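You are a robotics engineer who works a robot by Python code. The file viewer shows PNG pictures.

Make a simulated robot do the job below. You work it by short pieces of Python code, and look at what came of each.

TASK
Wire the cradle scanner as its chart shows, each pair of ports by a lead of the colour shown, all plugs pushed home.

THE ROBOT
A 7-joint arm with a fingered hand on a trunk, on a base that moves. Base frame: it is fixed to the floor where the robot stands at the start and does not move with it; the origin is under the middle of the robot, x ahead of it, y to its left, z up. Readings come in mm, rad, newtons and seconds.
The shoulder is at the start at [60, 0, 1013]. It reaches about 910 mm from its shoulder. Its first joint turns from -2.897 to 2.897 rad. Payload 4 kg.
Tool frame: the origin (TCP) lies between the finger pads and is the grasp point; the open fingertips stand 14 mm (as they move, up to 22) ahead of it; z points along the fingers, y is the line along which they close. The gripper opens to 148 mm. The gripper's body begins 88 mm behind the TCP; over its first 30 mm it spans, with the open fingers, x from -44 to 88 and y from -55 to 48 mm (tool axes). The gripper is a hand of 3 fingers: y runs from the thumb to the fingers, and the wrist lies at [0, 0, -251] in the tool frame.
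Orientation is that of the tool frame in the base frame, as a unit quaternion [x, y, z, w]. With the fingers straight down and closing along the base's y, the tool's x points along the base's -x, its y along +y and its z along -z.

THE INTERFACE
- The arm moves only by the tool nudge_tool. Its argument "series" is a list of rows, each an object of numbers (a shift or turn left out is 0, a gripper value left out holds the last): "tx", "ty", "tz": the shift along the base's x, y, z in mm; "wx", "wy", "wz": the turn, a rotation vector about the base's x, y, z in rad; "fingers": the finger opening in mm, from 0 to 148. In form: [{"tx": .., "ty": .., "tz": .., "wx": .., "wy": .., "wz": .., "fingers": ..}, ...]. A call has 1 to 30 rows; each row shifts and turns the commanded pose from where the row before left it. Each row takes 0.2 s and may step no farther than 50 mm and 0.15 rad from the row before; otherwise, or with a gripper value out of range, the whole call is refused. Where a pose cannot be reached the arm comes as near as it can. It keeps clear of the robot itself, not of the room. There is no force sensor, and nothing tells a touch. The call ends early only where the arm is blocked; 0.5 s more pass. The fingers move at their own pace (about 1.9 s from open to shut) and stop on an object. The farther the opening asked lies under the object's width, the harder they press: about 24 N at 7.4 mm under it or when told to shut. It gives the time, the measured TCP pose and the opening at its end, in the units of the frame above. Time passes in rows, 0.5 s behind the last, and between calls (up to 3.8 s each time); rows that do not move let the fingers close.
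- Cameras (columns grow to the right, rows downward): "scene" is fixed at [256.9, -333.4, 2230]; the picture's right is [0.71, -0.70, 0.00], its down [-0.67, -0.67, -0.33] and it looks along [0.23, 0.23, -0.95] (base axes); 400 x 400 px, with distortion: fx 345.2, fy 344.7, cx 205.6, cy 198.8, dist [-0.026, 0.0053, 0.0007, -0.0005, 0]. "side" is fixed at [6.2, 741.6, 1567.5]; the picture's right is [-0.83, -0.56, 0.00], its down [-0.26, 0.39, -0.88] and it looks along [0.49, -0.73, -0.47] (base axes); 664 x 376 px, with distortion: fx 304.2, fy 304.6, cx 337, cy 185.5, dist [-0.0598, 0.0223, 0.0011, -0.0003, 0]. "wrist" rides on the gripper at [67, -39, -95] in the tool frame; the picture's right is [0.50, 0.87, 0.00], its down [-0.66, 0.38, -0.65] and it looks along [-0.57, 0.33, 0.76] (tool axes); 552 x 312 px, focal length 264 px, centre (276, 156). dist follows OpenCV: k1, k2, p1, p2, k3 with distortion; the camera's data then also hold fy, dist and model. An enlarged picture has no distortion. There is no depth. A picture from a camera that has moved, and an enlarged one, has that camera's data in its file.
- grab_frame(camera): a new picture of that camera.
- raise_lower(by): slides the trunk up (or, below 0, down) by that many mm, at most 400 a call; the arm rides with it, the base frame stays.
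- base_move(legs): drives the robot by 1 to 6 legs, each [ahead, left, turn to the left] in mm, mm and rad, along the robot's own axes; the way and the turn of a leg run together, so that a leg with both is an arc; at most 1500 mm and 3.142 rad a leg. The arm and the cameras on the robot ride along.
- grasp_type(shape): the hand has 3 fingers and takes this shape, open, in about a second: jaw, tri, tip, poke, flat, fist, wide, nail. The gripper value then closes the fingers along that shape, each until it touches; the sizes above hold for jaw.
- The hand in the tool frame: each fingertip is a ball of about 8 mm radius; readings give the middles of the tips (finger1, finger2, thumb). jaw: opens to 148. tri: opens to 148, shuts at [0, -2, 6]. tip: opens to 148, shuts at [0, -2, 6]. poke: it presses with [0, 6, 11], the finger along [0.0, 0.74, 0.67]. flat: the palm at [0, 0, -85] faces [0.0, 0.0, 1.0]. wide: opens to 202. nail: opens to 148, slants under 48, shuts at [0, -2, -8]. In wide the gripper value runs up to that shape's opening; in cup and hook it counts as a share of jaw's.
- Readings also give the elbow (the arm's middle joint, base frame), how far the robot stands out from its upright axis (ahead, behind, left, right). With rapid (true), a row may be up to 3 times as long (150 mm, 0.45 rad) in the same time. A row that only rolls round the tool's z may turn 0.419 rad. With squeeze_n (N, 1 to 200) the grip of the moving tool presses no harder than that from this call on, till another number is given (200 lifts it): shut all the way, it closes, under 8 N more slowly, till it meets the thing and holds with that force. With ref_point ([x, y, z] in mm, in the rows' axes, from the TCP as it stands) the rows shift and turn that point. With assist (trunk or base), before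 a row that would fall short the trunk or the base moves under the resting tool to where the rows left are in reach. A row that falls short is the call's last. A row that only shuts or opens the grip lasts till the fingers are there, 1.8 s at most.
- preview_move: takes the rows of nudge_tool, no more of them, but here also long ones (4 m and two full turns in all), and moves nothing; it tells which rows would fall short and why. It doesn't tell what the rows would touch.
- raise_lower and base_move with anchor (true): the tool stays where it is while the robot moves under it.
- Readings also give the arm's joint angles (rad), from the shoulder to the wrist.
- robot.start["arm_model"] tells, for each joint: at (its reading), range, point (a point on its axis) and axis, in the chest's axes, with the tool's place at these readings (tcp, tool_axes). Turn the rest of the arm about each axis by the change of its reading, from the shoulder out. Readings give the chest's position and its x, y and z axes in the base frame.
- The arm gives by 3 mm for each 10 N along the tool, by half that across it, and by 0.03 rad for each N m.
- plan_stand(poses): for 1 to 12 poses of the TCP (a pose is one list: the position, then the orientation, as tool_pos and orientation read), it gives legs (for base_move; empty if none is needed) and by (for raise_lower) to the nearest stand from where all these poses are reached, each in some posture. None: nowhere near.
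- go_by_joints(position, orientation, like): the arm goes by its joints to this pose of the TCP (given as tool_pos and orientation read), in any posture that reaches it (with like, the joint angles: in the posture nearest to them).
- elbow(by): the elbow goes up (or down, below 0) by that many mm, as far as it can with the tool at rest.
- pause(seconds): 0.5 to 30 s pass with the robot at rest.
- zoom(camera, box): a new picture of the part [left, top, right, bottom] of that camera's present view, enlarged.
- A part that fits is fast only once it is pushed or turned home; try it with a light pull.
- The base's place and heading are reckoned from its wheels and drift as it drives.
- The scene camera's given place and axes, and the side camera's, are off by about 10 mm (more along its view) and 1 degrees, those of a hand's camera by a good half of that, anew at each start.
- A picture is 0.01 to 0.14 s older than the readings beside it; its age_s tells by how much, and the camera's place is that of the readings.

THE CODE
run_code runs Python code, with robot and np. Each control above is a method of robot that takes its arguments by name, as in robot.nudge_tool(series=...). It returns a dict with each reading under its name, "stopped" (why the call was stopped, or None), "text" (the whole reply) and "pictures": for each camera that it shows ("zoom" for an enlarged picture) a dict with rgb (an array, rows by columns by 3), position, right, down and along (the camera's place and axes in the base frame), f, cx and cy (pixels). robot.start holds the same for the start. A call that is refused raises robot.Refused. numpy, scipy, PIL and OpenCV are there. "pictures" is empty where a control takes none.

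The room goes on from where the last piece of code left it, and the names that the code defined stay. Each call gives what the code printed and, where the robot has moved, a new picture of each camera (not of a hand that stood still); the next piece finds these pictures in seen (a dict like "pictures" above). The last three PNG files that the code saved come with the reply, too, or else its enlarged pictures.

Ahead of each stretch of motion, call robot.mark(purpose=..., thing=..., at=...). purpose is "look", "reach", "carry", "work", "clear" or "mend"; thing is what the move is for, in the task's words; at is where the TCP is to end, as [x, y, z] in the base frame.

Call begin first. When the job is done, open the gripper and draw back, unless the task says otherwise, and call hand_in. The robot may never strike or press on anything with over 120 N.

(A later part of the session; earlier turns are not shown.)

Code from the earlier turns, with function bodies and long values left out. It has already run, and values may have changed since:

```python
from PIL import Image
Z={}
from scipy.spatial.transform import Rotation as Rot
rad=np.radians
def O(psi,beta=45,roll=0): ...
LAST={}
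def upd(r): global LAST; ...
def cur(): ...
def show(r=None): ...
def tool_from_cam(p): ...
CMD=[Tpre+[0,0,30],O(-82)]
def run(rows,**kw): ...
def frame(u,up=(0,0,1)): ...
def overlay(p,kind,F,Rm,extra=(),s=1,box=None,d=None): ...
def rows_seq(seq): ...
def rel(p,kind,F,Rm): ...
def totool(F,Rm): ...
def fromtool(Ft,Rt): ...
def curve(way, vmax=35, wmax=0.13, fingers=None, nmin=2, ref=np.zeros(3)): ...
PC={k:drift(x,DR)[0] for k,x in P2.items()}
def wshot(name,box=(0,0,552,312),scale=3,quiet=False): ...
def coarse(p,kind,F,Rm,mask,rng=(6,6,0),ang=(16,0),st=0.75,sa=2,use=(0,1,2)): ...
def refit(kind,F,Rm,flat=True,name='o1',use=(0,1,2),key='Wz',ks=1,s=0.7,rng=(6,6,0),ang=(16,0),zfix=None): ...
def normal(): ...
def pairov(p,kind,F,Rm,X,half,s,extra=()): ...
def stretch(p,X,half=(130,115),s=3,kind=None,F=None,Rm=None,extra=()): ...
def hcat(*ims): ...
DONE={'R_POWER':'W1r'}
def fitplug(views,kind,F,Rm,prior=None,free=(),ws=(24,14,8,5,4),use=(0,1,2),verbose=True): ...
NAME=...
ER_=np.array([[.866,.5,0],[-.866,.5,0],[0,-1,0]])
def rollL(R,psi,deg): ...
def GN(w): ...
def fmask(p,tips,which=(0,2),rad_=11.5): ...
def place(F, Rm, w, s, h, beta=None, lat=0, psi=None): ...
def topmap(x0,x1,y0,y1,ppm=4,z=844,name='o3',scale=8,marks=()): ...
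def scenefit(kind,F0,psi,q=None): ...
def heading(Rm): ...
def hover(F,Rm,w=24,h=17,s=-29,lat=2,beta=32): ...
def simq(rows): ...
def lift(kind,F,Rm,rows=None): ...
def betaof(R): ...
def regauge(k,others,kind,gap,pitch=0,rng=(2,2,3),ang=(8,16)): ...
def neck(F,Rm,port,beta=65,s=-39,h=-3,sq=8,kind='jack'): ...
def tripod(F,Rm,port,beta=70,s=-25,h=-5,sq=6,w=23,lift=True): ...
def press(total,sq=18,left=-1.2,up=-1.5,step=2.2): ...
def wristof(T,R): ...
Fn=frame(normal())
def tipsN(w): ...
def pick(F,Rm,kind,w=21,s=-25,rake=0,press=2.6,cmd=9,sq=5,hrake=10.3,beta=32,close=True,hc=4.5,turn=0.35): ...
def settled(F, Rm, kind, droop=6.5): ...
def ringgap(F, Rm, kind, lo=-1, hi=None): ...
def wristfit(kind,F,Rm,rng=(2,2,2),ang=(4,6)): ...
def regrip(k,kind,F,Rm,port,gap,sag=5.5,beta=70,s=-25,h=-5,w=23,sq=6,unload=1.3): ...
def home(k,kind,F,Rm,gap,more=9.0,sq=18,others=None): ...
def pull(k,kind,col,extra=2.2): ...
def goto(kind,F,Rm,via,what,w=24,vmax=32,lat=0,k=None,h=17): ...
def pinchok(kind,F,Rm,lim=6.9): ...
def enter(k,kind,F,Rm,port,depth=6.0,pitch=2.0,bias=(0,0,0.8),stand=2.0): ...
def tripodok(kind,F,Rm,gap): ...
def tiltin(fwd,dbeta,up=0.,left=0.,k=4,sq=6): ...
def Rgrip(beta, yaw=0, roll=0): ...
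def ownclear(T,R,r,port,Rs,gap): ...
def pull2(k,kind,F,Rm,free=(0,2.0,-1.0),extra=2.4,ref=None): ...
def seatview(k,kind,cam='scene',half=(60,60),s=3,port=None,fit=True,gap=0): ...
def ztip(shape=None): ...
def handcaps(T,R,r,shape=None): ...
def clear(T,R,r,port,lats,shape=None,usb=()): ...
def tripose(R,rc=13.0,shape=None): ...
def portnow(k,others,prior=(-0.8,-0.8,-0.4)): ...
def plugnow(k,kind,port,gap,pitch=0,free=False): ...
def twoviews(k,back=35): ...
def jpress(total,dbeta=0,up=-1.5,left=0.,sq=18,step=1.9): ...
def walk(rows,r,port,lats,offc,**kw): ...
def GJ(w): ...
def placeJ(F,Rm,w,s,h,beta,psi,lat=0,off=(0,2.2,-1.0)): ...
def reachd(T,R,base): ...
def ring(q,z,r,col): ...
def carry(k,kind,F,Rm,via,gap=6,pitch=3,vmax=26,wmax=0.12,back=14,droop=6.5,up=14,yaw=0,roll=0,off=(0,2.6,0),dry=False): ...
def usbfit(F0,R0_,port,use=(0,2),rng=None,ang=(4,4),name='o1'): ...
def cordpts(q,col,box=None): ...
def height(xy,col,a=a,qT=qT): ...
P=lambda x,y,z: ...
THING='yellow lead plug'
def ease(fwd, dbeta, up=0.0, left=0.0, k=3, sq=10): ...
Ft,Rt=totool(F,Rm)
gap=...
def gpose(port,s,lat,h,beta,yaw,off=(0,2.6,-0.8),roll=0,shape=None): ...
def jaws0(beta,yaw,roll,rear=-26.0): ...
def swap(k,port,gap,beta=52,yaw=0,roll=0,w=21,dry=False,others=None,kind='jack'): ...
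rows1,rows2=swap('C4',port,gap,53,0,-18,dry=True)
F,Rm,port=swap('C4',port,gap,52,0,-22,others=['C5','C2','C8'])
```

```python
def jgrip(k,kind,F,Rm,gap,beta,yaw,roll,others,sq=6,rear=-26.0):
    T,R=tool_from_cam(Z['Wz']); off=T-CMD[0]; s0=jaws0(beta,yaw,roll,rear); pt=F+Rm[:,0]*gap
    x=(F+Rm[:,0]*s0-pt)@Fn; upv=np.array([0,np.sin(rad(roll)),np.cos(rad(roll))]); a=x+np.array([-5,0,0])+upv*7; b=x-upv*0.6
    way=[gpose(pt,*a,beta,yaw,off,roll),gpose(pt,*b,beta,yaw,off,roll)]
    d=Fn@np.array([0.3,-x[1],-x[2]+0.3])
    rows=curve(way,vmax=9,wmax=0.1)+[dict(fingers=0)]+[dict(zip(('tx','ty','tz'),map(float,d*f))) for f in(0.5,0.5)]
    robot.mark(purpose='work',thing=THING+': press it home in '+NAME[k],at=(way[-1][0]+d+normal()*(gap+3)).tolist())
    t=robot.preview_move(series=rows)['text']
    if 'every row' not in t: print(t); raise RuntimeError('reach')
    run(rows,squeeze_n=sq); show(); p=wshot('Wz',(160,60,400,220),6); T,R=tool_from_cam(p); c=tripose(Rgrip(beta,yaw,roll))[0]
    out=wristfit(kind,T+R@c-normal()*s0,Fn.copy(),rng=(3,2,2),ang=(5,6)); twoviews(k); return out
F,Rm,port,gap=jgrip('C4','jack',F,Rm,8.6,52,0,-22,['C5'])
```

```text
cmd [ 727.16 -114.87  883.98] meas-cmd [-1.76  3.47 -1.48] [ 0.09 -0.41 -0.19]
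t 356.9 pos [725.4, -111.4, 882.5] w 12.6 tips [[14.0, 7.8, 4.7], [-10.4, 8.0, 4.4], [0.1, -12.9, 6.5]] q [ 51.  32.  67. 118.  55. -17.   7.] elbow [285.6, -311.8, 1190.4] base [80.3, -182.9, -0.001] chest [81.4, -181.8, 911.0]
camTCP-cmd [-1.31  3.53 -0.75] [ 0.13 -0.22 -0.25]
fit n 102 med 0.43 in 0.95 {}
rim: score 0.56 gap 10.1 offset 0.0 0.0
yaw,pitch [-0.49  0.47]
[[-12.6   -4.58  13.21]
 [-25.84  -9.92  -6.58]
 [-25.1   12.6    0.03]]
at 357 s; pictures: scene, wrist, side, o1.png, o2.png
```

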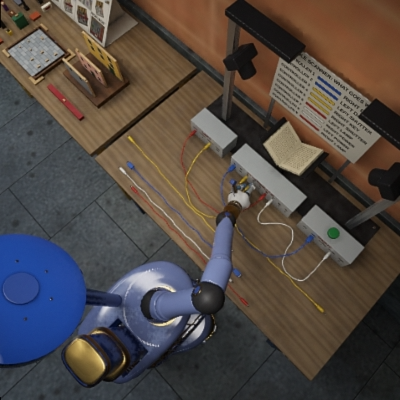

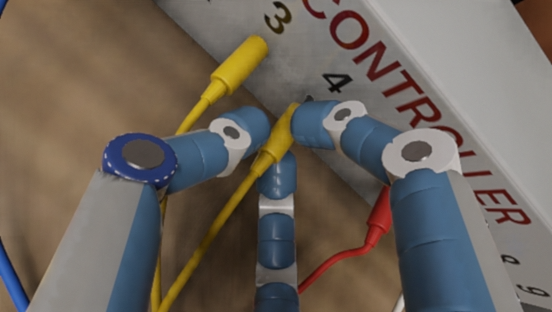

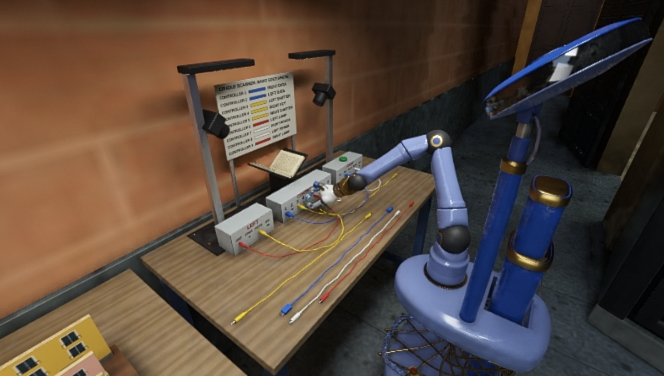

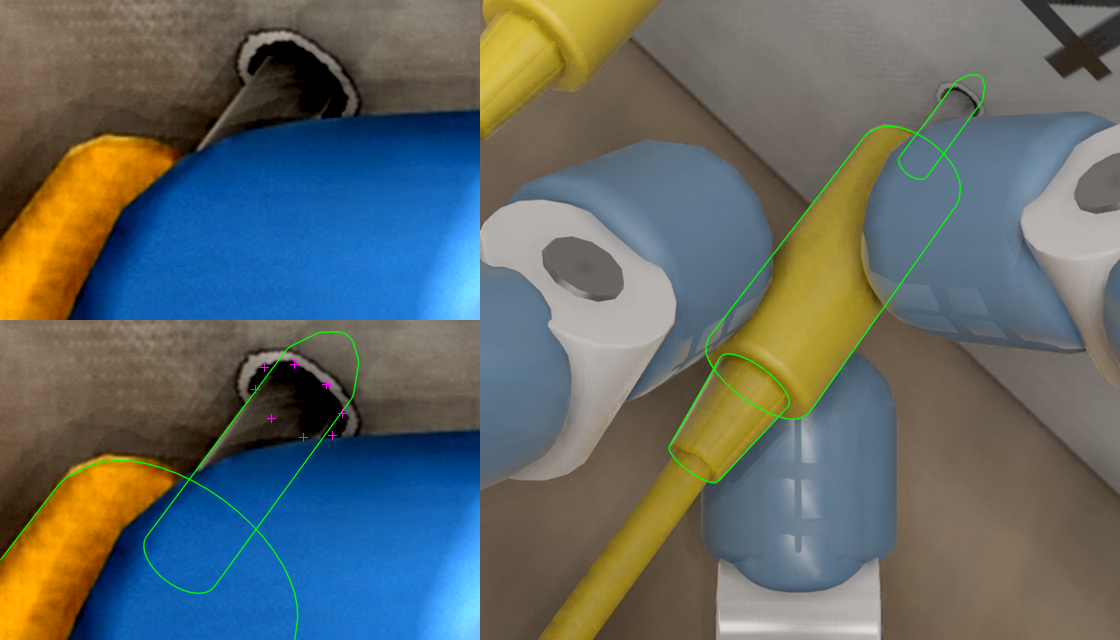

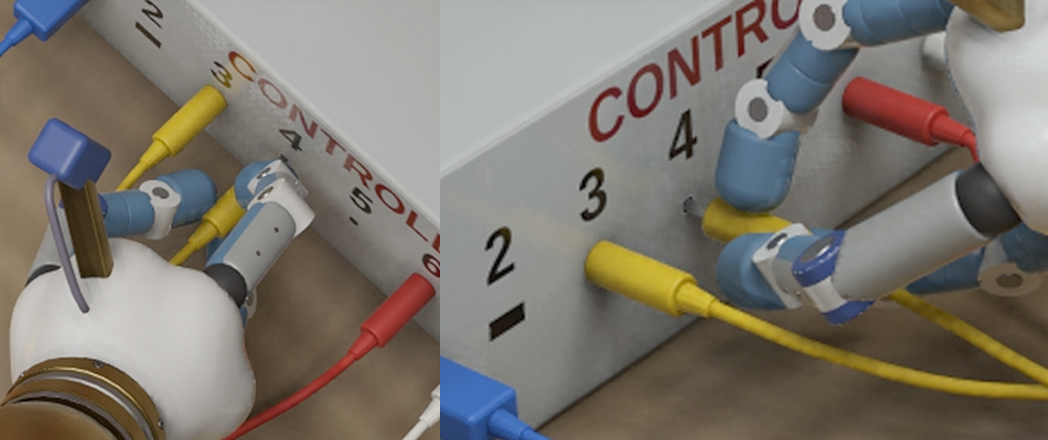

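```python
def seated(k,kind,c,s0,others):
    p=wshot('Wz',(160,60,400,220),6); T,R=tool_from_cam(p); m=fmask(p,LAST['fingertips'])
    F,Rm=coarse(p,kind,T+R@c-normal()*(s0+1.5),Fn.copy(),m,(4,2,2),(4,4),use=(0,2))
    F,Rm=fitplug([(p,m,1)],kind,F,Rm,prior=lambda F_,R_:np.degrees(Rot.from_matrix(Fn.T@R_).as_rotvec())*0.5,ws=(12,8,5,4),use=(0,2))
    pt=portnow(k,others,prior=(-1.6,-0.5,-0.2)); print('face',(F-pt)@Fn,'yaw,pitch',np.degrees(Rm[:,0]@Fn)[1:]); print(rel(p,kind,F,Rm))
    Image.fromarray(hcat(stretch(p,F,(150,200),1.6),overlay(p,kind,F,Rm,extra=[[pt]],box=(300,50,1100,850),s=0.8))).save('o1.png')
    Image.fromarray(hcat(seatview(k,kind,'side',half=(60,45),s=3.5,fit=False),seatview(k,kind,'scene',half=(53,53),s=3,fit=False))).save('o3.png')
    return F,Rm
c=tripose(Rgrip(52,0,-22))[0]; s0=jaws0(52,0,-22)
jpress(gap+7,dbeta=2,up=-1.4,left=0.3,sq=17,step=2.3); F,Rm=seated('C4','jack',c,s0,['C5','C2','C8'])
```

```text
cmd [ 744.01 -114.85  882.55] meas-cmd [-4.01  1.65  1.65] [ 0.16 -0.38 -0.4 ]
t 358.9 pos [740.0, -113.2, 884.2] w 13.0 tips [[11.9, 6.9, 3.9], [-11.1, 4.7, 4.9], [-0.4, -10.1, 5.0]] q [ 51.  36.  68. 117.  51. -20.   8.] elbow [296.5, -323.2, 1176.4] base [80.2, -182.9, -0.001] chest [79.9, -182.2, 911.8]
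camTCP-cmd [-4.45  2.21  2.61] [ 0.13 -0.41 -0.36]
fit n 88 med 0.35 in 0.95 {}
   C5 q 0.78 grow 0.16 on z [-0.16 -0.93  0.  ] DROP
   C8 q 0.0 grow 0.0 on z [0.19 0.16 0.  ] DROP
shift [-1.6 -0.5 -0.2]
face [ 1.51 -0.62  0.45] yaw,pitch [-0.27 -1.92]
[[-13.53  -4.61  12.52]
 [-24.18  -7.01  -7.87]
 [-23.54   9.28   0.35]]
at 359 s; pictures: scene, wrist, side, o1.png, o3.png
```

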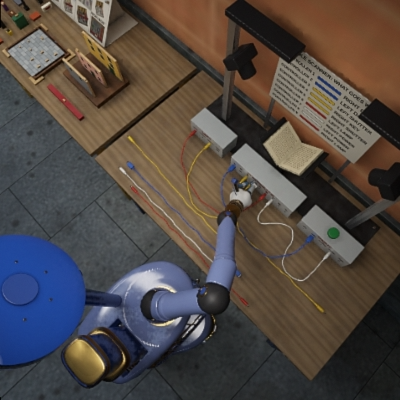

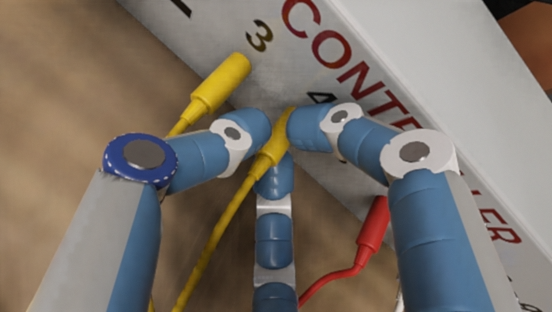

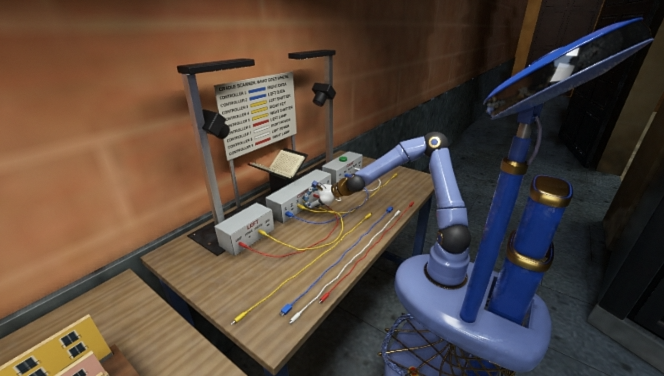

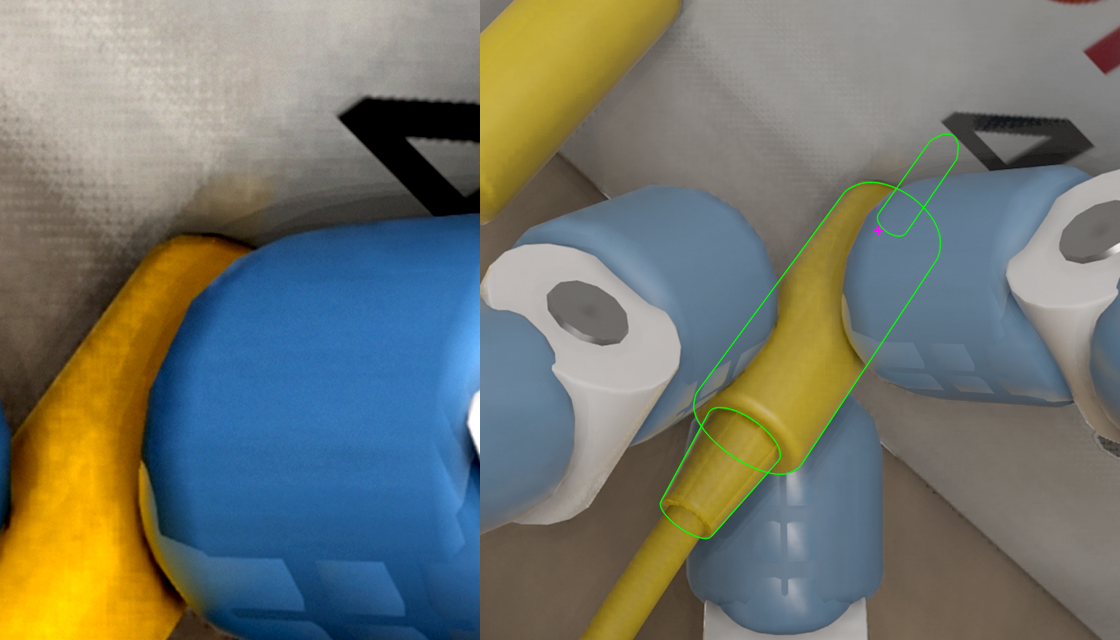

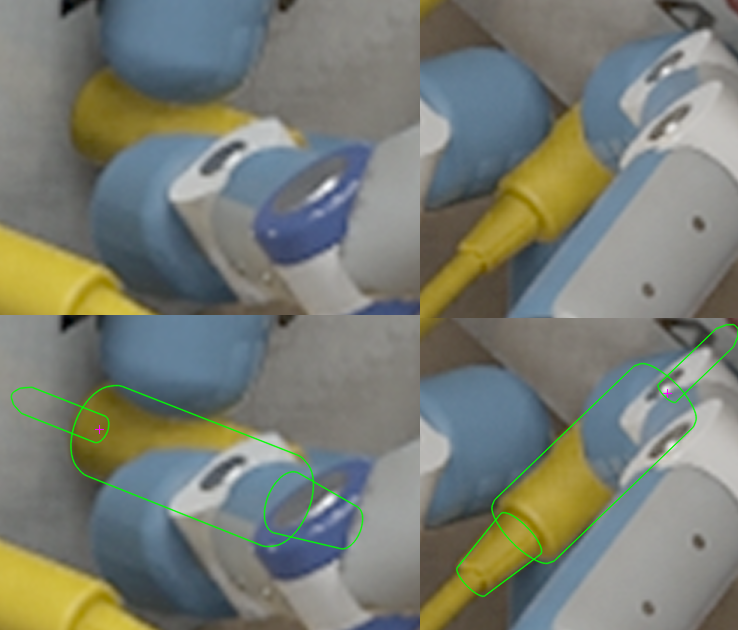

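```python
F,Rm=pull2('C4','jack',F,Rm,free=(-0.8,2.8,-0.6),extra=2.8)
```

```text
cmd [ 737.73 -115.68  885.28] meas-cmd [ 0.57  4.08 -1.48] [ 0.16 -0.38 -0.4 ]
t 359.7 pos [738.3, -111.6, 883.8] w 13.0 tips [[12.1, 8.1, 3.8], [-9.6, 5.9, 5.2], [-0.4, -10.1, 5.0]] q [ 51.  36.  68. 117.  51. -20.   8.] elbow [298.3, -321.2, 1176.4] base [80.4, -182.9, -0.001] chest [81.5, -183.2, 911.5]
camTCP-cmd [ 1.23  3.37 -0.34] [ 0.09 -0.37 -0.38]
at 360 s; pictures: scene, wrist, side, o2.png
```

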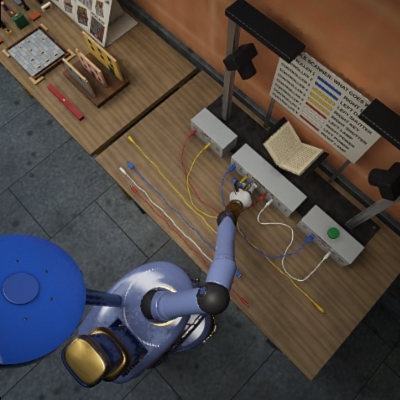

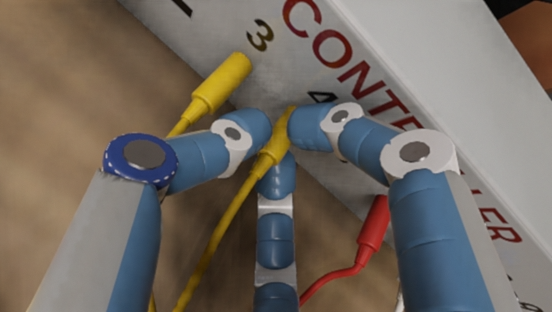

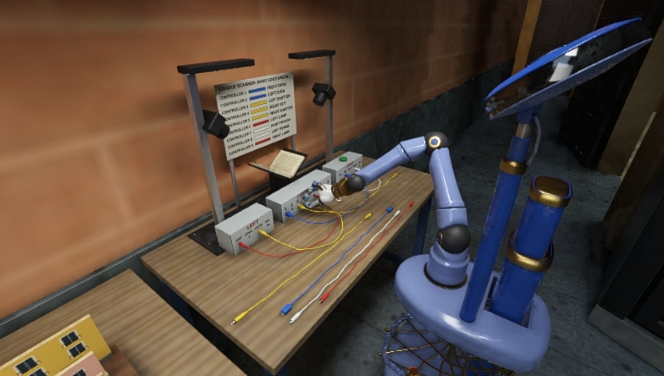

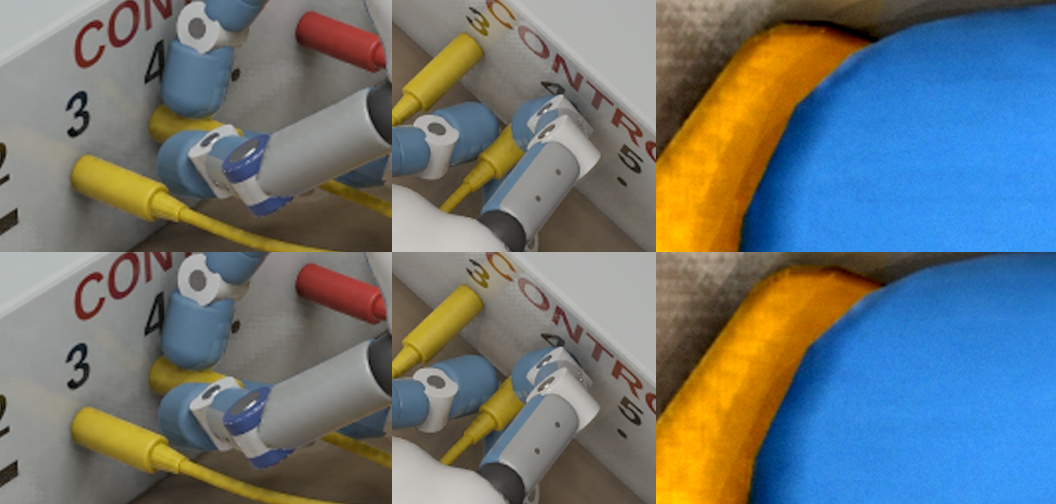

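```python
DONE['C4']='Y2l'
q=topmap(440,780,-720,-340,ppm=2.6)
Fy,Ry=scenefit('jack',(570,-615),-90)
Image.fromarray(pairov(q,'jack',Fy,Ry,Fy-Ry[:,0]*15,(90,90),3,[])).save('o2.png')
```

```text
fit n 82 med 0.5 in 0.93 {}
F [ 560.74 -616.97  845.6 ] psi -104.8
at 360 s; pictures: o3.png, o2.png
```

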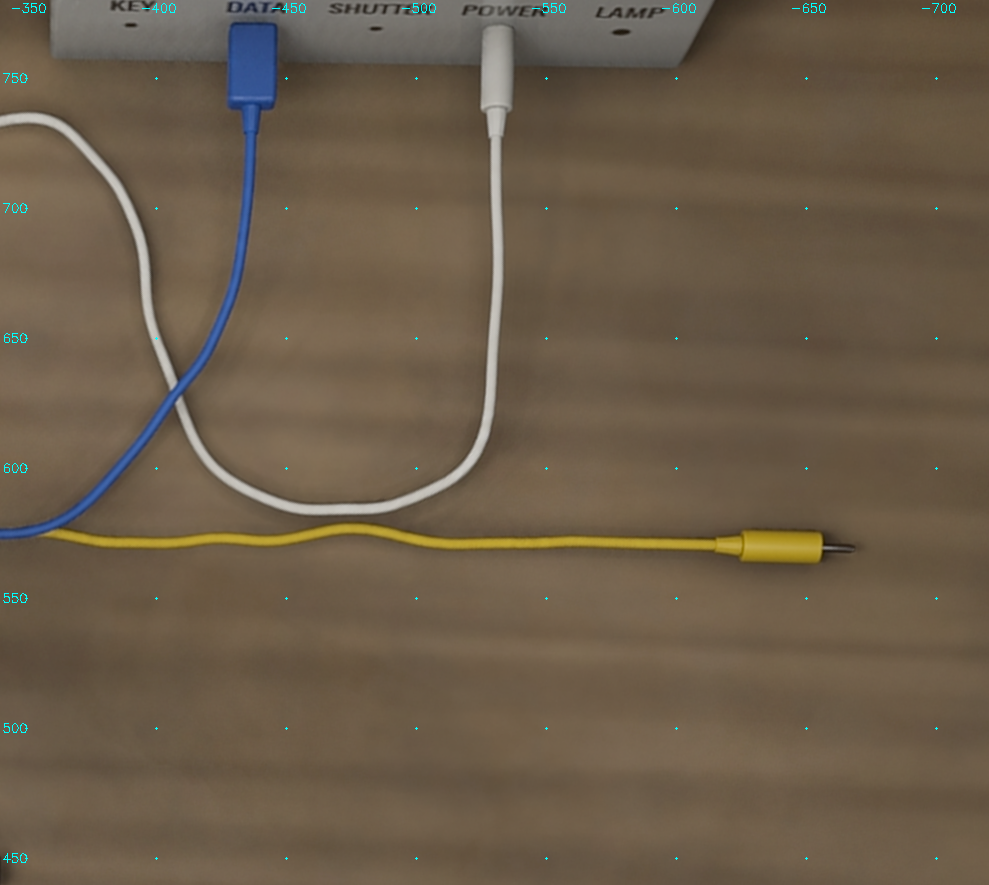

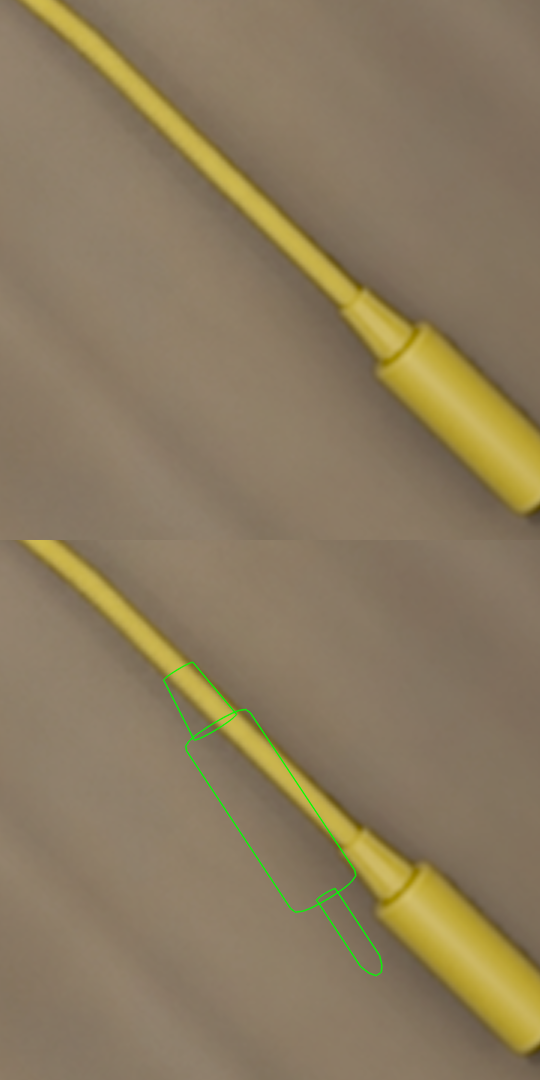

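```python
Fy,Ry=scenefit('jack',(569,-654),-91)
Image.fromarray(pairov(q,'jack',Fy,Ry,Fy-Ry[:,0]*15,(90,90),3,[])).save('o2.png')
T0,R0=CMD[0].copy(),CMD[1].copy(); n=normal()
Th,Rh=hover(Fy,Ry,w=24,lat=0,h=17,s=-30)
print(Th, T0, betaof(R0))
def plan_out(via,Th,Rh,Rm_,vmax=34,w=24):
    T0,R0=CMD[0].copy(),CMD[1].copy(); zt=R0[:,2]
    way=[(T0-zt*16-n*2,R0)]+[(np.array(a,float),b) for a,b in via]+[(Th+[0,0,18]-Rm_[:,0]*4,Rh),(Th,Rh)]
    return curve(way,vmax=vmax,wmax=0.135,fingers=w)
rows=plan_out([((690,-135,935),O(-8,42)),((620,-380,945),O(-50,33))],Th,Rh,Ry)
qq=simq(rows); print(len(rows)); print(qq.round(0))
print(robot.preview_move(series=rows[:30])['text'])
topmap(380,790,-520,300,ppm=1.3)
```

```text
fit n 83 med 0.26 in 0.99 {}
F [ 569.06 -654.83  845.59] psi -91.6
[ 569.55 -637.62  860.92] [ 737.73 -115.68  885.28] 48.733574042498105
21
[[ 55.  32.  70. 119.  52. -17.   9.]
 [ 36.  15.  45. 118.  87.  -5. -16.]
 [ 43.  15.  56. 114. 120. -18. -51.]
 [ 42.  15.  60. 110. 124. -29. -58.]
 [ 41.  14.  60. 109. 126. -36. -57.]
 [ 43.  13.  60. 109. 128. -38. -55.]
 [ 45.  11.  59. 110. 131. -40. -55.]
 [ 49.  10.  58. 109. 134. -41. -56.]
 [ 52.   9.  57. 109. 137. -42. -58.]
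 [ 55.  10.  55. 107. 138. -44. -58.]
 [ 56.  11.  53. 105. 139. -47. -58.]
 [ 57.  13.  51. 103. 138. -50. -57.]
 [ 58.  14.  49. 101. 137. -51. -55.]
 [ 59.  17.  46.  99. 136. -53. -54.]
 [ 59.  19.  43.  96. 134. -54. -52.]
 [ 59.  23.  41.  92. 132. -55. -50.]
 [ 59.  27.  38.  88. 131. -57. -48.]
 [ 58.  30.  36.  84. 129. -59. -45.]
 [ 57.  34.  33.  80. 128. -61. -42.]
 [ 55.  38.  31.  76. 127. -63. -39.]
 [ 55.  39.  31.  77. 126. -61. -37.]]
every row is in reach
fingertips at the last pose, as now bent (base frame): [[568.0, -648.0, 863.0], [559.0, -632.0, 852.0], [579.0, -632.0, 852.0]]
at 360 s; pictures: scene, wrist, side, o2.png, o3.png
```

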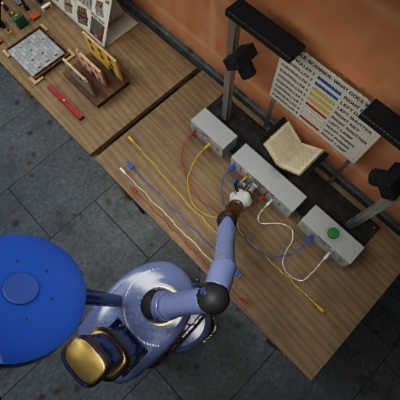

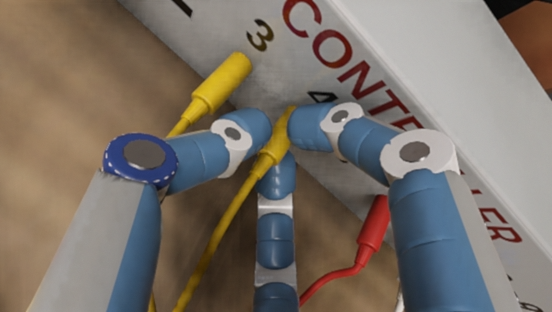

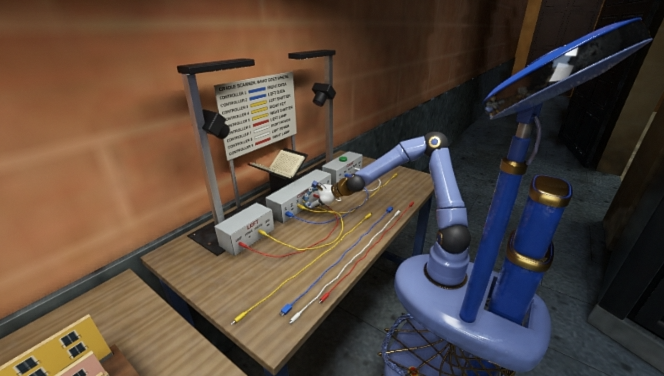

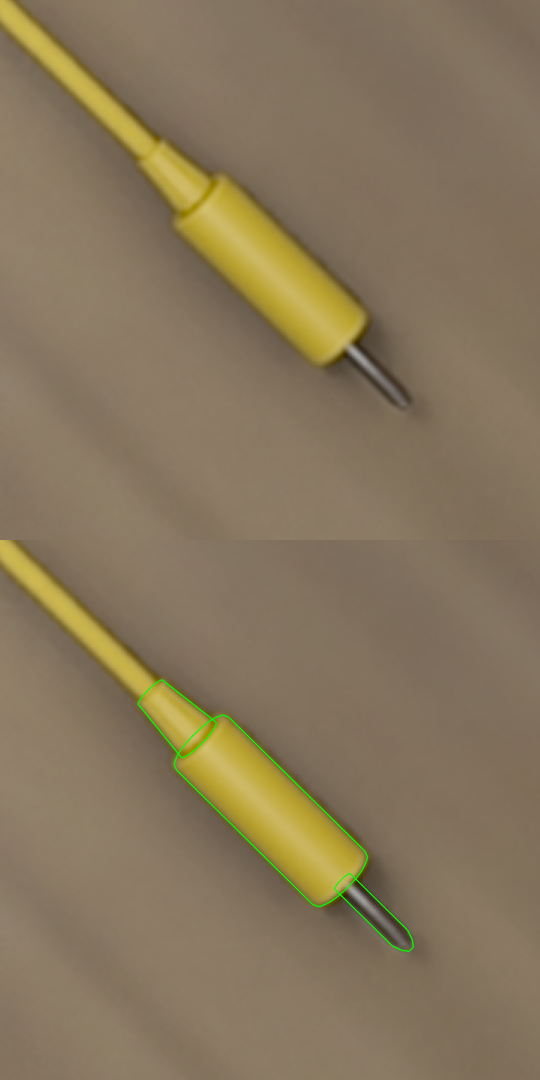

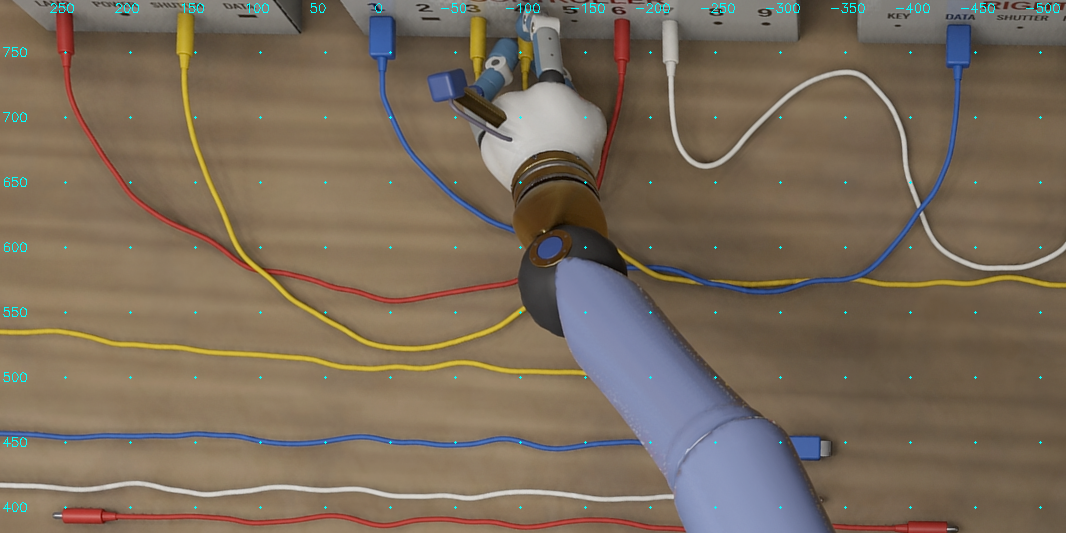

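```python
print(LAST['joint angles'], robot.start['arm_model'])
for via in ([((700,-125,925),O(-2,36)),((620,-380,945),O(-45,30))],
            [((700,-125,925),O(-15,36)),((620,-380,945),O(-50,30))],
            [((700,-135,925),O(-20,44)),((620,-380,945),O(-55,33))],
            [((705,-135,935),O(-12,30)),((620,-380,945),O(-55,28))],
            [((705,-135,930),O(5,38)),((640,-380,945),O(-30,28))]):
    rows=plan_out(via,Th,Rh,Ry); qq=np.vstack([np.degrees(LAST['joint angles']),simq(rows)]); print(len(rows),np.abs(np.diff(qq,axis=0)).max(1).round(0)[:8],qq[[1,2,3,4,-1]].round(0).tolist())
```

```text
[0.892, 0.62, 1.189, 2.042, 0.888, -0.344, 0.14] {'at': [-0.00489, -0.29758, -1.02678, 2.17102, -0.27943, 1.14319, -2.45411], 'range': [[-2.86234, 2.86234], [-1.46608, 2.05949], [-2.56563, 2.56563], [0.03491, 2.56563], [-2.86234, 2.86234], [-2.00713, 2.00713], [-3.00197, 3.00197]], 'point': [[60.0, 0.0, -161.7], [60.1, 0.0, 0.2], [30.4, -0.2, 96.7], [-20.4, -31.6, 327.5], [40.8, -122.1, 316.6], [167.8, -276.7, 225.3], [167.8, -276.7, 155.3]], 'axis': [[-0.0001, 0.0, -1.0], [-0.0049, 1.0, 0.0], [-0.2932, -0.0014, 0.9561], [0.8155, 0.5216, 0.2509], [0.5774, -0.7033, -0.4147], [0.7729, 0.6346, -0.0001], [-0.0001, -0.0001, -1.0]], 'slides': [False, False, False, False, False, False, False], 'tcp': [167.7, -276.7, -25.3], 'tool_axes': [[-1.0, 0.0001, 0.0001], [0.0001, 1.0, -0.0001], [-0.0001, -0.0001, -1.0]]}
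22 [ 4. 52. 43. 16.  8.  8.  6.  4.] [[55.0, 32.0, 70.0, 119.0, 52.0, -17.0, 9.0], [13.0, 13.0, 18.0, 116.0, 74.0, 4.0, -1.0], [-25.0, 12.0, -23.0, 112.0, 32.0, 14.0, 43.0], [-38.0, 14.0, -35.0, 107.0, 16.0, 23.0, 57.0], [3.0, 49.0, -59.0, 77.0, 22.0, 50.0, 98.0]]
22 [ 4. 43. 25. 14. 13.  3.  2.  4.] [[55.0, 32.0, 70.0, 119.0, 52.0, -17.0, 9.0], [34.0, 16.0, 44.0, 116.0, 95.0, -6.0, -22.0], [40.0, 18.0, 56.0, 112.0, 118.0, -21.0, -47.0], [38.0, 21.0, 59.0, 106.0, 123.0, -35.0, -52.0], [56.0, 39.0, 31.0, 77.0, 126.0, -61.0, -37.0]]
22 [ 4. 22. 29. 12. 12.  3.  4.  4.] [[55.0, 32.0, 70.0, 119.0, 52.0, -17.0, 9.0], [43.0, 19.0, 55.0, 118.0, 74.0, -12.0, -3.0], [34.0, 15.0, 49.0, 115.0, 103.0, -19.0, -28.0], [31.0, 17.0, 51.0, 111.0, 110.0, -31.0, -35.0], [53.0, 38.0, 27.0, 77.0, 128.0, -60.0, -38.0]]
22 [ 4. 67. 40. 13. 11.  5.  5.  4.] [[55.0, 32.0, 70.0, 119.0, 52.0, -17.0, 9.0], [-1.0, 12.0, 3.0, 115.0, 65.0, 6.0, 13.0], [-33.0, 13.0, -31.0, 109.0, 28.0, 17.0, 53.0], [-42.0, 17.0, -41.0, 102.0, 16.0, 29.0, 66.0], [3.0, 49.0, -59.0, 77.0, 22.0, 50.0, 98.0]]
22 [ 4. 34. 42. 17.  9.  7.  4.  2.] [[55.0, 32.0, 70.0, 119.0, 52.0, -17.0, 9.0], [30.0, 15.0, 36.0, 116.0, 73.0, 1.0, -4.0], [-8.0, 11.0, -6.0, 112.0, 37.0, 13.0, 32.0], [-19.0, 12.0, -17.0, 107.0, 20.0, 21.0, 46.0], [6.0, 46.0, -53.0, 77.0, 15.0, 49.0, 102.0]]
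at 360 s; pictures: none, as the robot has not moved
```

```python
T0,R0=CMD[0].copy(),CMD[1].copy(); zt=R0[:,2]
T1=np.array([697,-128,926.]); R1=O(-10,45)
rows=curve([(T0-zt*16-n*2,R0),(T1,R1)],vmax=14,wmax=0.08,fingers=22)
qq=np.vstack([np.degrees(LAST['joint angles']),simq(rows)]); print(len(rows),np.abs(np.diff(qq,axis=0)).max(1).round(0)); print(qq.round(0))
print(robot.preview_move(series=rows)['text'])
robot.mark(purpose='clear',thing='yellow lead plug in controller port 4',at=T1.tolist())
run([dict(fingers=22)]+rows); show()
Image.fromarray(hcat(seatview('C4','jack','side'),seatview('C3','jack','side'))).save('o2.png')
```

```text
8 [ 2.  3. 11. 23. 18.  7.  7.  4.]
[[ 51.  36.  68. 117.  51. -20.   8.]
 [ 53.  34.  69. 118.  52. -18.   8.]
 [ 54.  30.  69. 119.  54. -16.   8.]
 [ 48.  22.  61. 119.  65. -12.   2.]
 [ 36.  15.  47. 118.  88.  -9. -17.]
 [ 35.  14.  48. 116. 106. -15. -35.]
 [ 35.  14.  51. 115. 112. -21. -42.]
 [ 34.  15.  53. 112. 115. -28. -46.]
 [ 33.  15.  53. 111. 115. -32. -47.]]
every row is in reach
fingertips at the last pose, as now bent (base frame): [[709.0, -128.0, 932.0], [695.0, -134.0, 917.0], [698.0, -115.0, 917.0]]
cmd [ 697. -128.  926.] meas-cmd [-1.3  3.  -3.2] [ 0.2  -0.1   0.16]
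t 362.6 pos [695.7, -125.0, 922.8] w 21.7 tips [[17.3, 9.1, 5.9], [-15.4, 9.1, 6.1], [0.3, -17.7, 5.8]] q [ 36.  16.  56. 111. 113. -32. -45.] elbow [248.1, -222.2, 1227.8] base [80.2, -182.9, -0.001] chest [81.5, -183.2, 911.1]
fit n 31 med 0.04 in 1.0 {}
C4 side face [-0.01  0.02 -0.02] yaw,pitch [-0.66  0.05]
fit n 69 med 0.01 in 1.0 {}
C3 side face [-0.04  0.03 -0.04] yaw,pitch [-0.95 -0.9 ]
at 363 s; pictures: scene, wrist, side, o2.png
```

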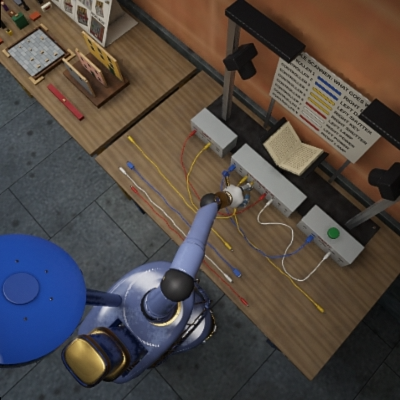

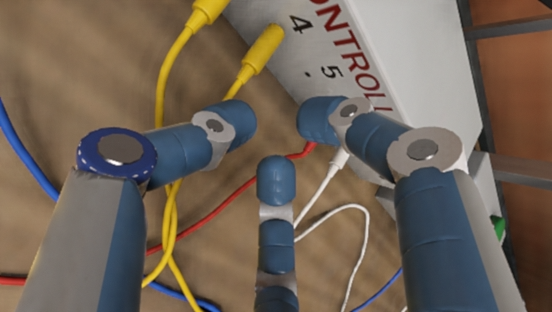

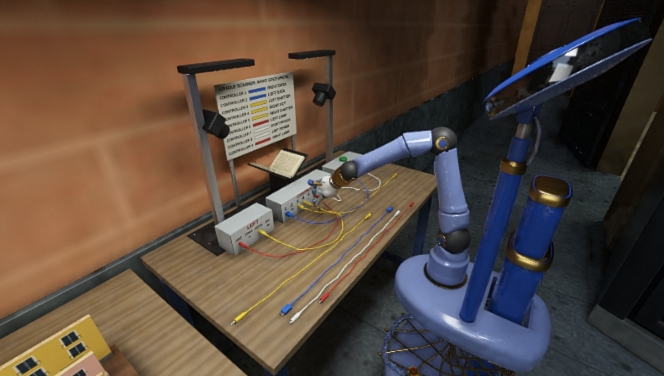

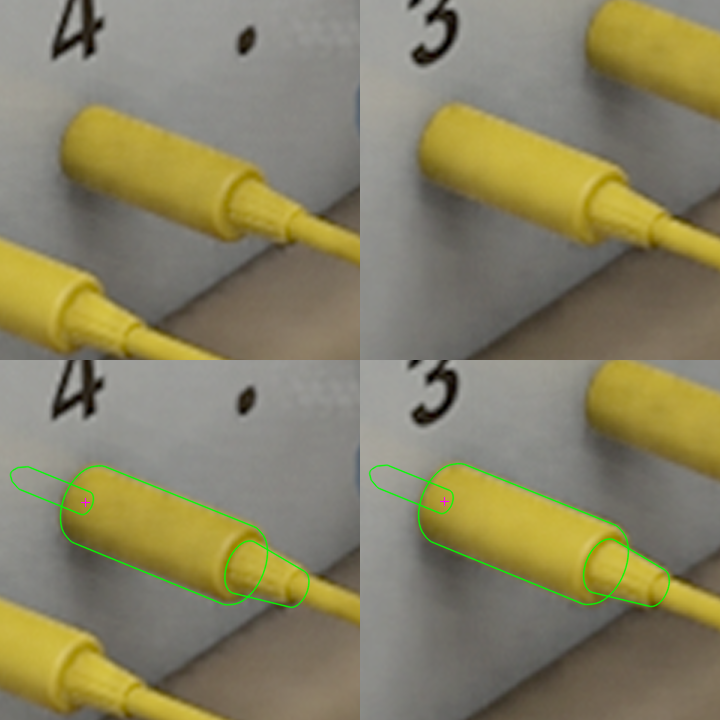

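```python
T,R=cur()
for r_ in (30,50,82): print(clear(T,R,r_,PC['C4'],[108,36,0,-72,-107],shape='nail',usb=(108,)), clear(T,R,r_,PC['C4'],[108,36,0,-72,-107],shape='jaw',usb=(108,)))
def transit(via,Th,Rh,Rm_,vmax=34,w=24):
    way=[(np.array(a,float),b) for a,b in via]+[(Th+[0,0,18]-Rm_[:,0]*4,Rh),(Th,Rh)]
    return curve(way,vmax=vmax,wmax=0.135,fingers=w)
rows=transit([((625,-380,948),O(-52,35))],Th,Rh,Ry)
qq=np.vstack([np.degrees(LAST['joint angles']),simq(rows)]); print(len(rows),np.abs(np.diff(qq,axis=0)).max(1).round(0),qq[-1].round(0))
```

```text
{108: (84.6, 72.1), 36: (48.1, 30.8), 0: (46.3, 33.4), -72: (59.3, 36.5), -107: (78.4, 56.5), 'table': 66.3, 'panel': 45.8} {108: (87.8, 77.8), 36: (37.6, 27.4), 0: (32.4, 22.2), -72: (46.7, 33.6), -107: (71.2, 59.5), 'table': 59.5, 'panel': 35.3}
{108: (71.8, 54.4), 36: (44.3, 24.3), 0: (52.0, 36.9), -72: (57.9, 28.9), -107: (72.8, 42.3), 'table': 59.1, 'panel': 41.7} {108: (73.6, 60.1), 36: (31.2, 14.8), 0: (39.7, 27.7), -72: (45.0, 20.6), -107: (62.5, 44.2), 'table': 52.4, 'panel': 27.9}
{108: (58.8, 26.0), 36: (50.2, 25.3), 0: (70.9, 55.1), -72: (67.1, 22.2), -107: (70.9, 24.8), 'table': 47.7, 'panel': 48.4} {108: (53.8, 30.5), 36: (38.5, 16.4), 0: (61.9, 49.9), -72: (56.0, 11.1), -107: (59.6, 20.3), 'table': 41.0, 'panel': 36.6}
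18 [3. 5. 4. 3. 2. 2. 3. 3. 3. 2. 2. 3. 3. 4. 4. 4. 3. 2.] [ 56.  39.  31.  77. 126. -61. -37.]
at 363 s; pictures: none, as the robot has not moved
```

```python
THING='yellow lead plug'
robot.mark(purpose='reach',thing='free plug of the yellow lead from controller port 4',at=Th.tolist())
upd(robot.grasp_type(shape='nail'))
run(rows); show(); wshot('Wz',(160,60,400,220),6)
F,Rm=refit('jack',Fy,Ry,rng=(4,4,0),ang=(6,0),zfix=845.6)
```

```text
cmd [ 569.55 -637.62  860.92] meas-cmd [-0.65  3.82 -2.52] [ 0.02 -0.12 -0.04]
t 367.6 pos [568.9, -633.8, 858.4] w 23.9 tips [[17.1, 10.5, -8.7], [-16.6, 8.9, -7.8], [0.3, -20.4, -8.1]] q [ 56.  38.  31.  78. 126. -61. -37.] elbow [287.8, -364.9, 1156.0] base [80.3, -182.9, -0.001] chest [80.6, -182.9, 910.4]
camTCP-cmd [-0.26  4.8  -1.97] [ 0.14 -0.01 -0.07]
fit n 172 med 0.42 in 0.91 {}
F [ 567.69 -655.45  846.22] u [-0.03 -1.   -0.  ] psi -92.0
[[-10.31   0.34  30.68]
 [-35.19 -15.23  14.02]
 [-35.51  18.59  14.27]]
at 368 s; pictures: scene, wrist, side, o1.png
```

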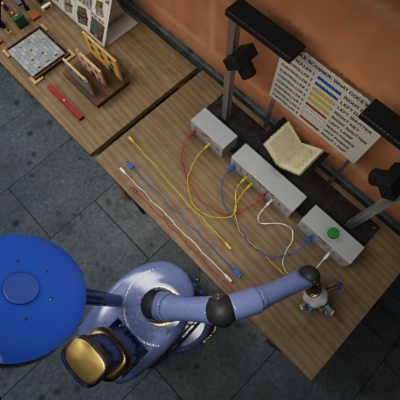

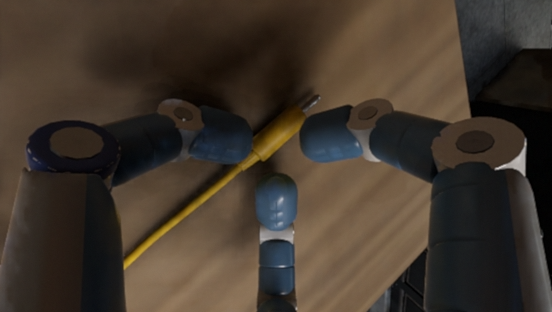

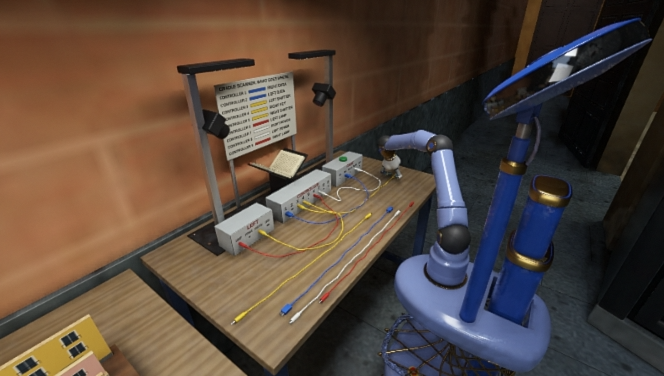

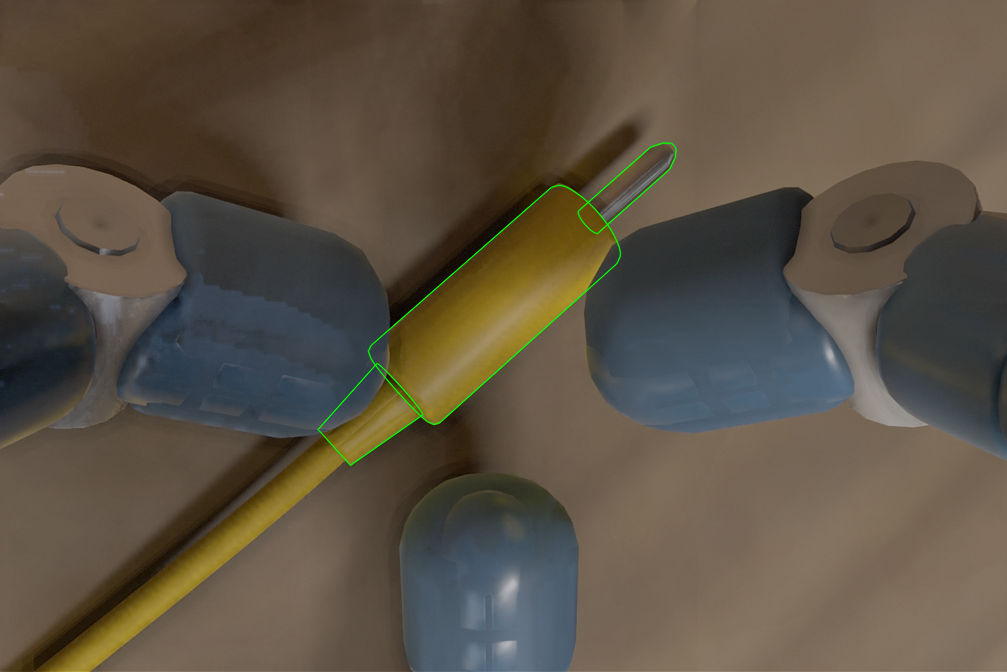

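```python
robot.mark(purpose='reach',thing='free plug of the yellow lead from controller port 4',at=place(F,Rm,24,-27,2,beta=32)[0].tolist())
F,Rm=pick(F,Rm,'jack',w=24,s=-25.5,rake=0,cmd=9,sq=5,press=2.4)
pinchok('jack',F,Rm)
```

```text
cmd [ 568.47 -645.13  848.08] meas-cmd [ 0.03  4.83 -1.78] [-0.08  0.17  0.22]
t 369.6 pos [568.5, -640.3, 846.3] w 13.0 tips [[11.4, 5.6, -10.1], [-11.9, 6.8, -9.6], [0.0, -13.6, -8.2]] q [ 55.  40.  30.  78. 125. -60. -36.] elbow [290.9, -367.9, 1148.7] base [80.3, -182.9, -0.001] chest [80.5, -182.9, 910.4]
camTCP-cmd [-0.04  4.16 -0.92] [-0.01  0.27  0.28]
fit n 149 med 1.17 in 0.61 {}
F [ 570.99 -655.97  846.14] u [ 0.03 -1.   -0.  ] psi -88.1
[[ -9.68  -1.48  16.31]
 [-26.74 -13.2    5.52]
 [-24.46  10.32   4.28]]
pinch ok True
at 370 s; pictures: scene, wrist, side, o1.png
```

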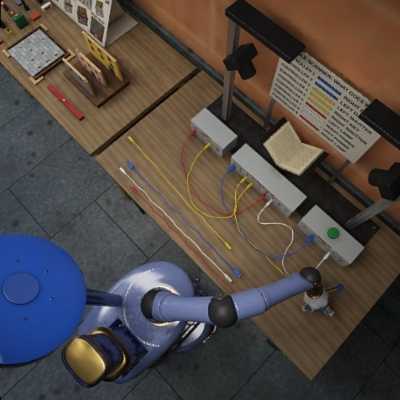

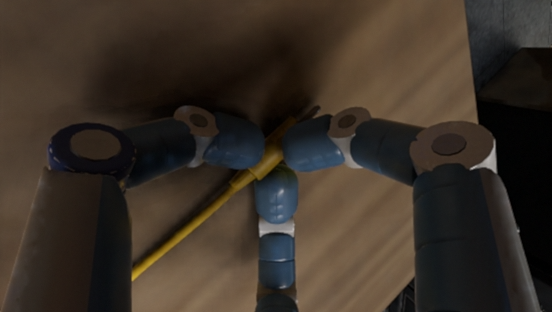

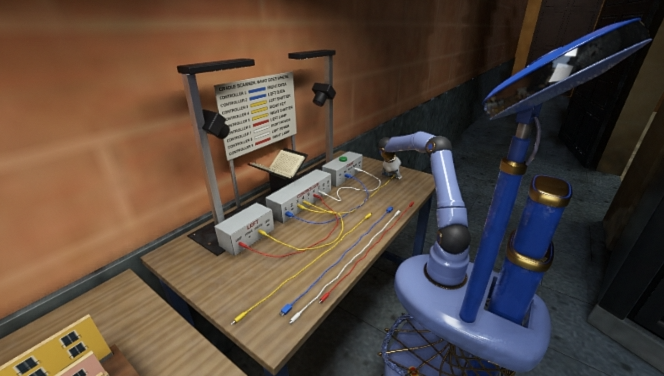

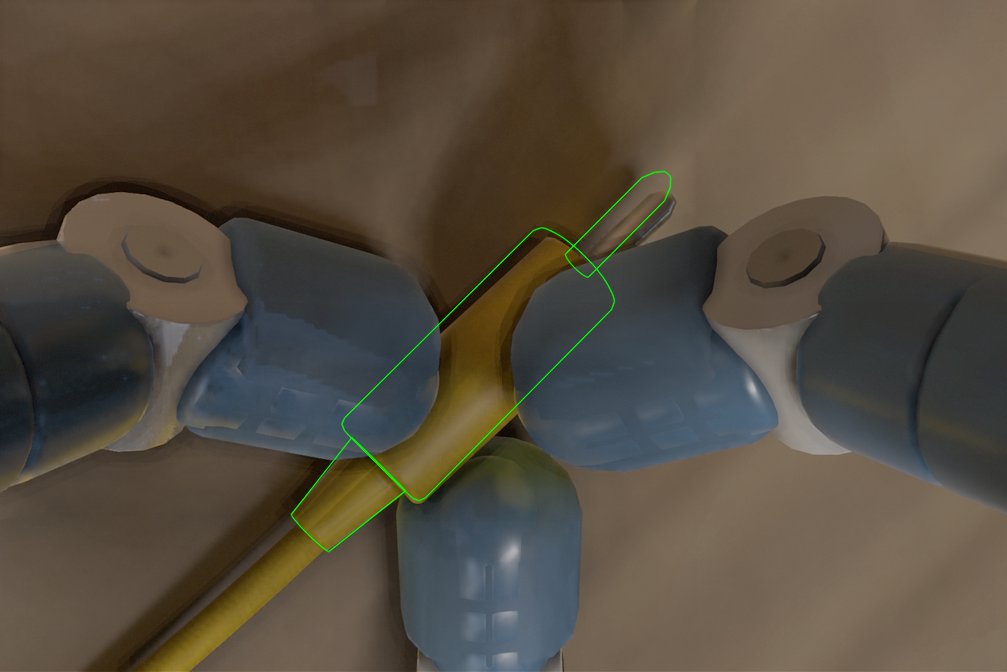

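```python
F,Rm=refit('jack',np.array([568.3,-655.6,846.1]),frame(np.array([np.cos(rad(-92)),np.sin(rad(-92)),0])),rng=None,zfix=846.1)
pinchok('jack',F,Rm)
via=[((610,-610,895),O(-70,34)),((665,-500,915),O(-35,36)),((700,-415,900),rollL(O(-8,38),0,-12))]
rows=carry('R_KEY','jack',F,Rm,via,gap=5,pitch=3,droop=1.5,up=10,roll=20,back=12,dry=True)
print(simq(rows).round(0))
```

```text
fit n 144 med 0.25 in 0.91 {}
F [ 569.09 -655.92  845.77] u [-0.01 -1.   -0.  ] psi -90.8
[[ -9.59  -0.04  16.68]
 [-26.06 -12.55   5.89]
 [-24.91  11.05   4.65]]
pinch ok True
18 rows; beta 34.4 q [[71.0, 24.0, 53.0, 98.0, 134.0, -38.0, -78.0], [55.0, 31.0, 51.0, 100.0, 114.0, -31.0, -93.0]] max step 7.5
[[ 55.  40.  30.  76. 125. -60. -37.]
 [ 56.  39.  31.  76. 126. -61. -38.]
 [ 58.  36.  33.  80. 126. -58. -43.]
 [ 59.  33.  35.  83. 126. -55. -47.]
 [ 59.  31.  37.  87. 127. -52. -50.]
 [ 61.  29.  40.  90. 127. -49. -55.]
 [ 63.  27.  43.  93. 129. -46. -60.]
 [ 65.  25.  46.  95. 130. -43. -65.]
 [ 68.  24.  49.  97. 132. -40. -71.]
 [ 71.  24.  53.  98. 134. -38. -78.]
 [ 72.  24.  56. 100. 135. -35. -83.]
 [ 73.  23.  57. 103. 133. -32. -86.]
 [ 73.  23.  58. 105. 131. -30. -89.]
 [ 73.  23.  59. 107. 129. -27. -92.]
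 [ 72.  24.  60. 108. 126. -25. -96.]
 [ 64.  25.  55. 106. 121. -27. -93.]
 [ 57.  29.  52. 102. 115. -30. -93.]
 [ 55.  31.  51. 100. 114. -31. -93.]]
at 370 s; pictures: scene, wrist, side, o1.png
```

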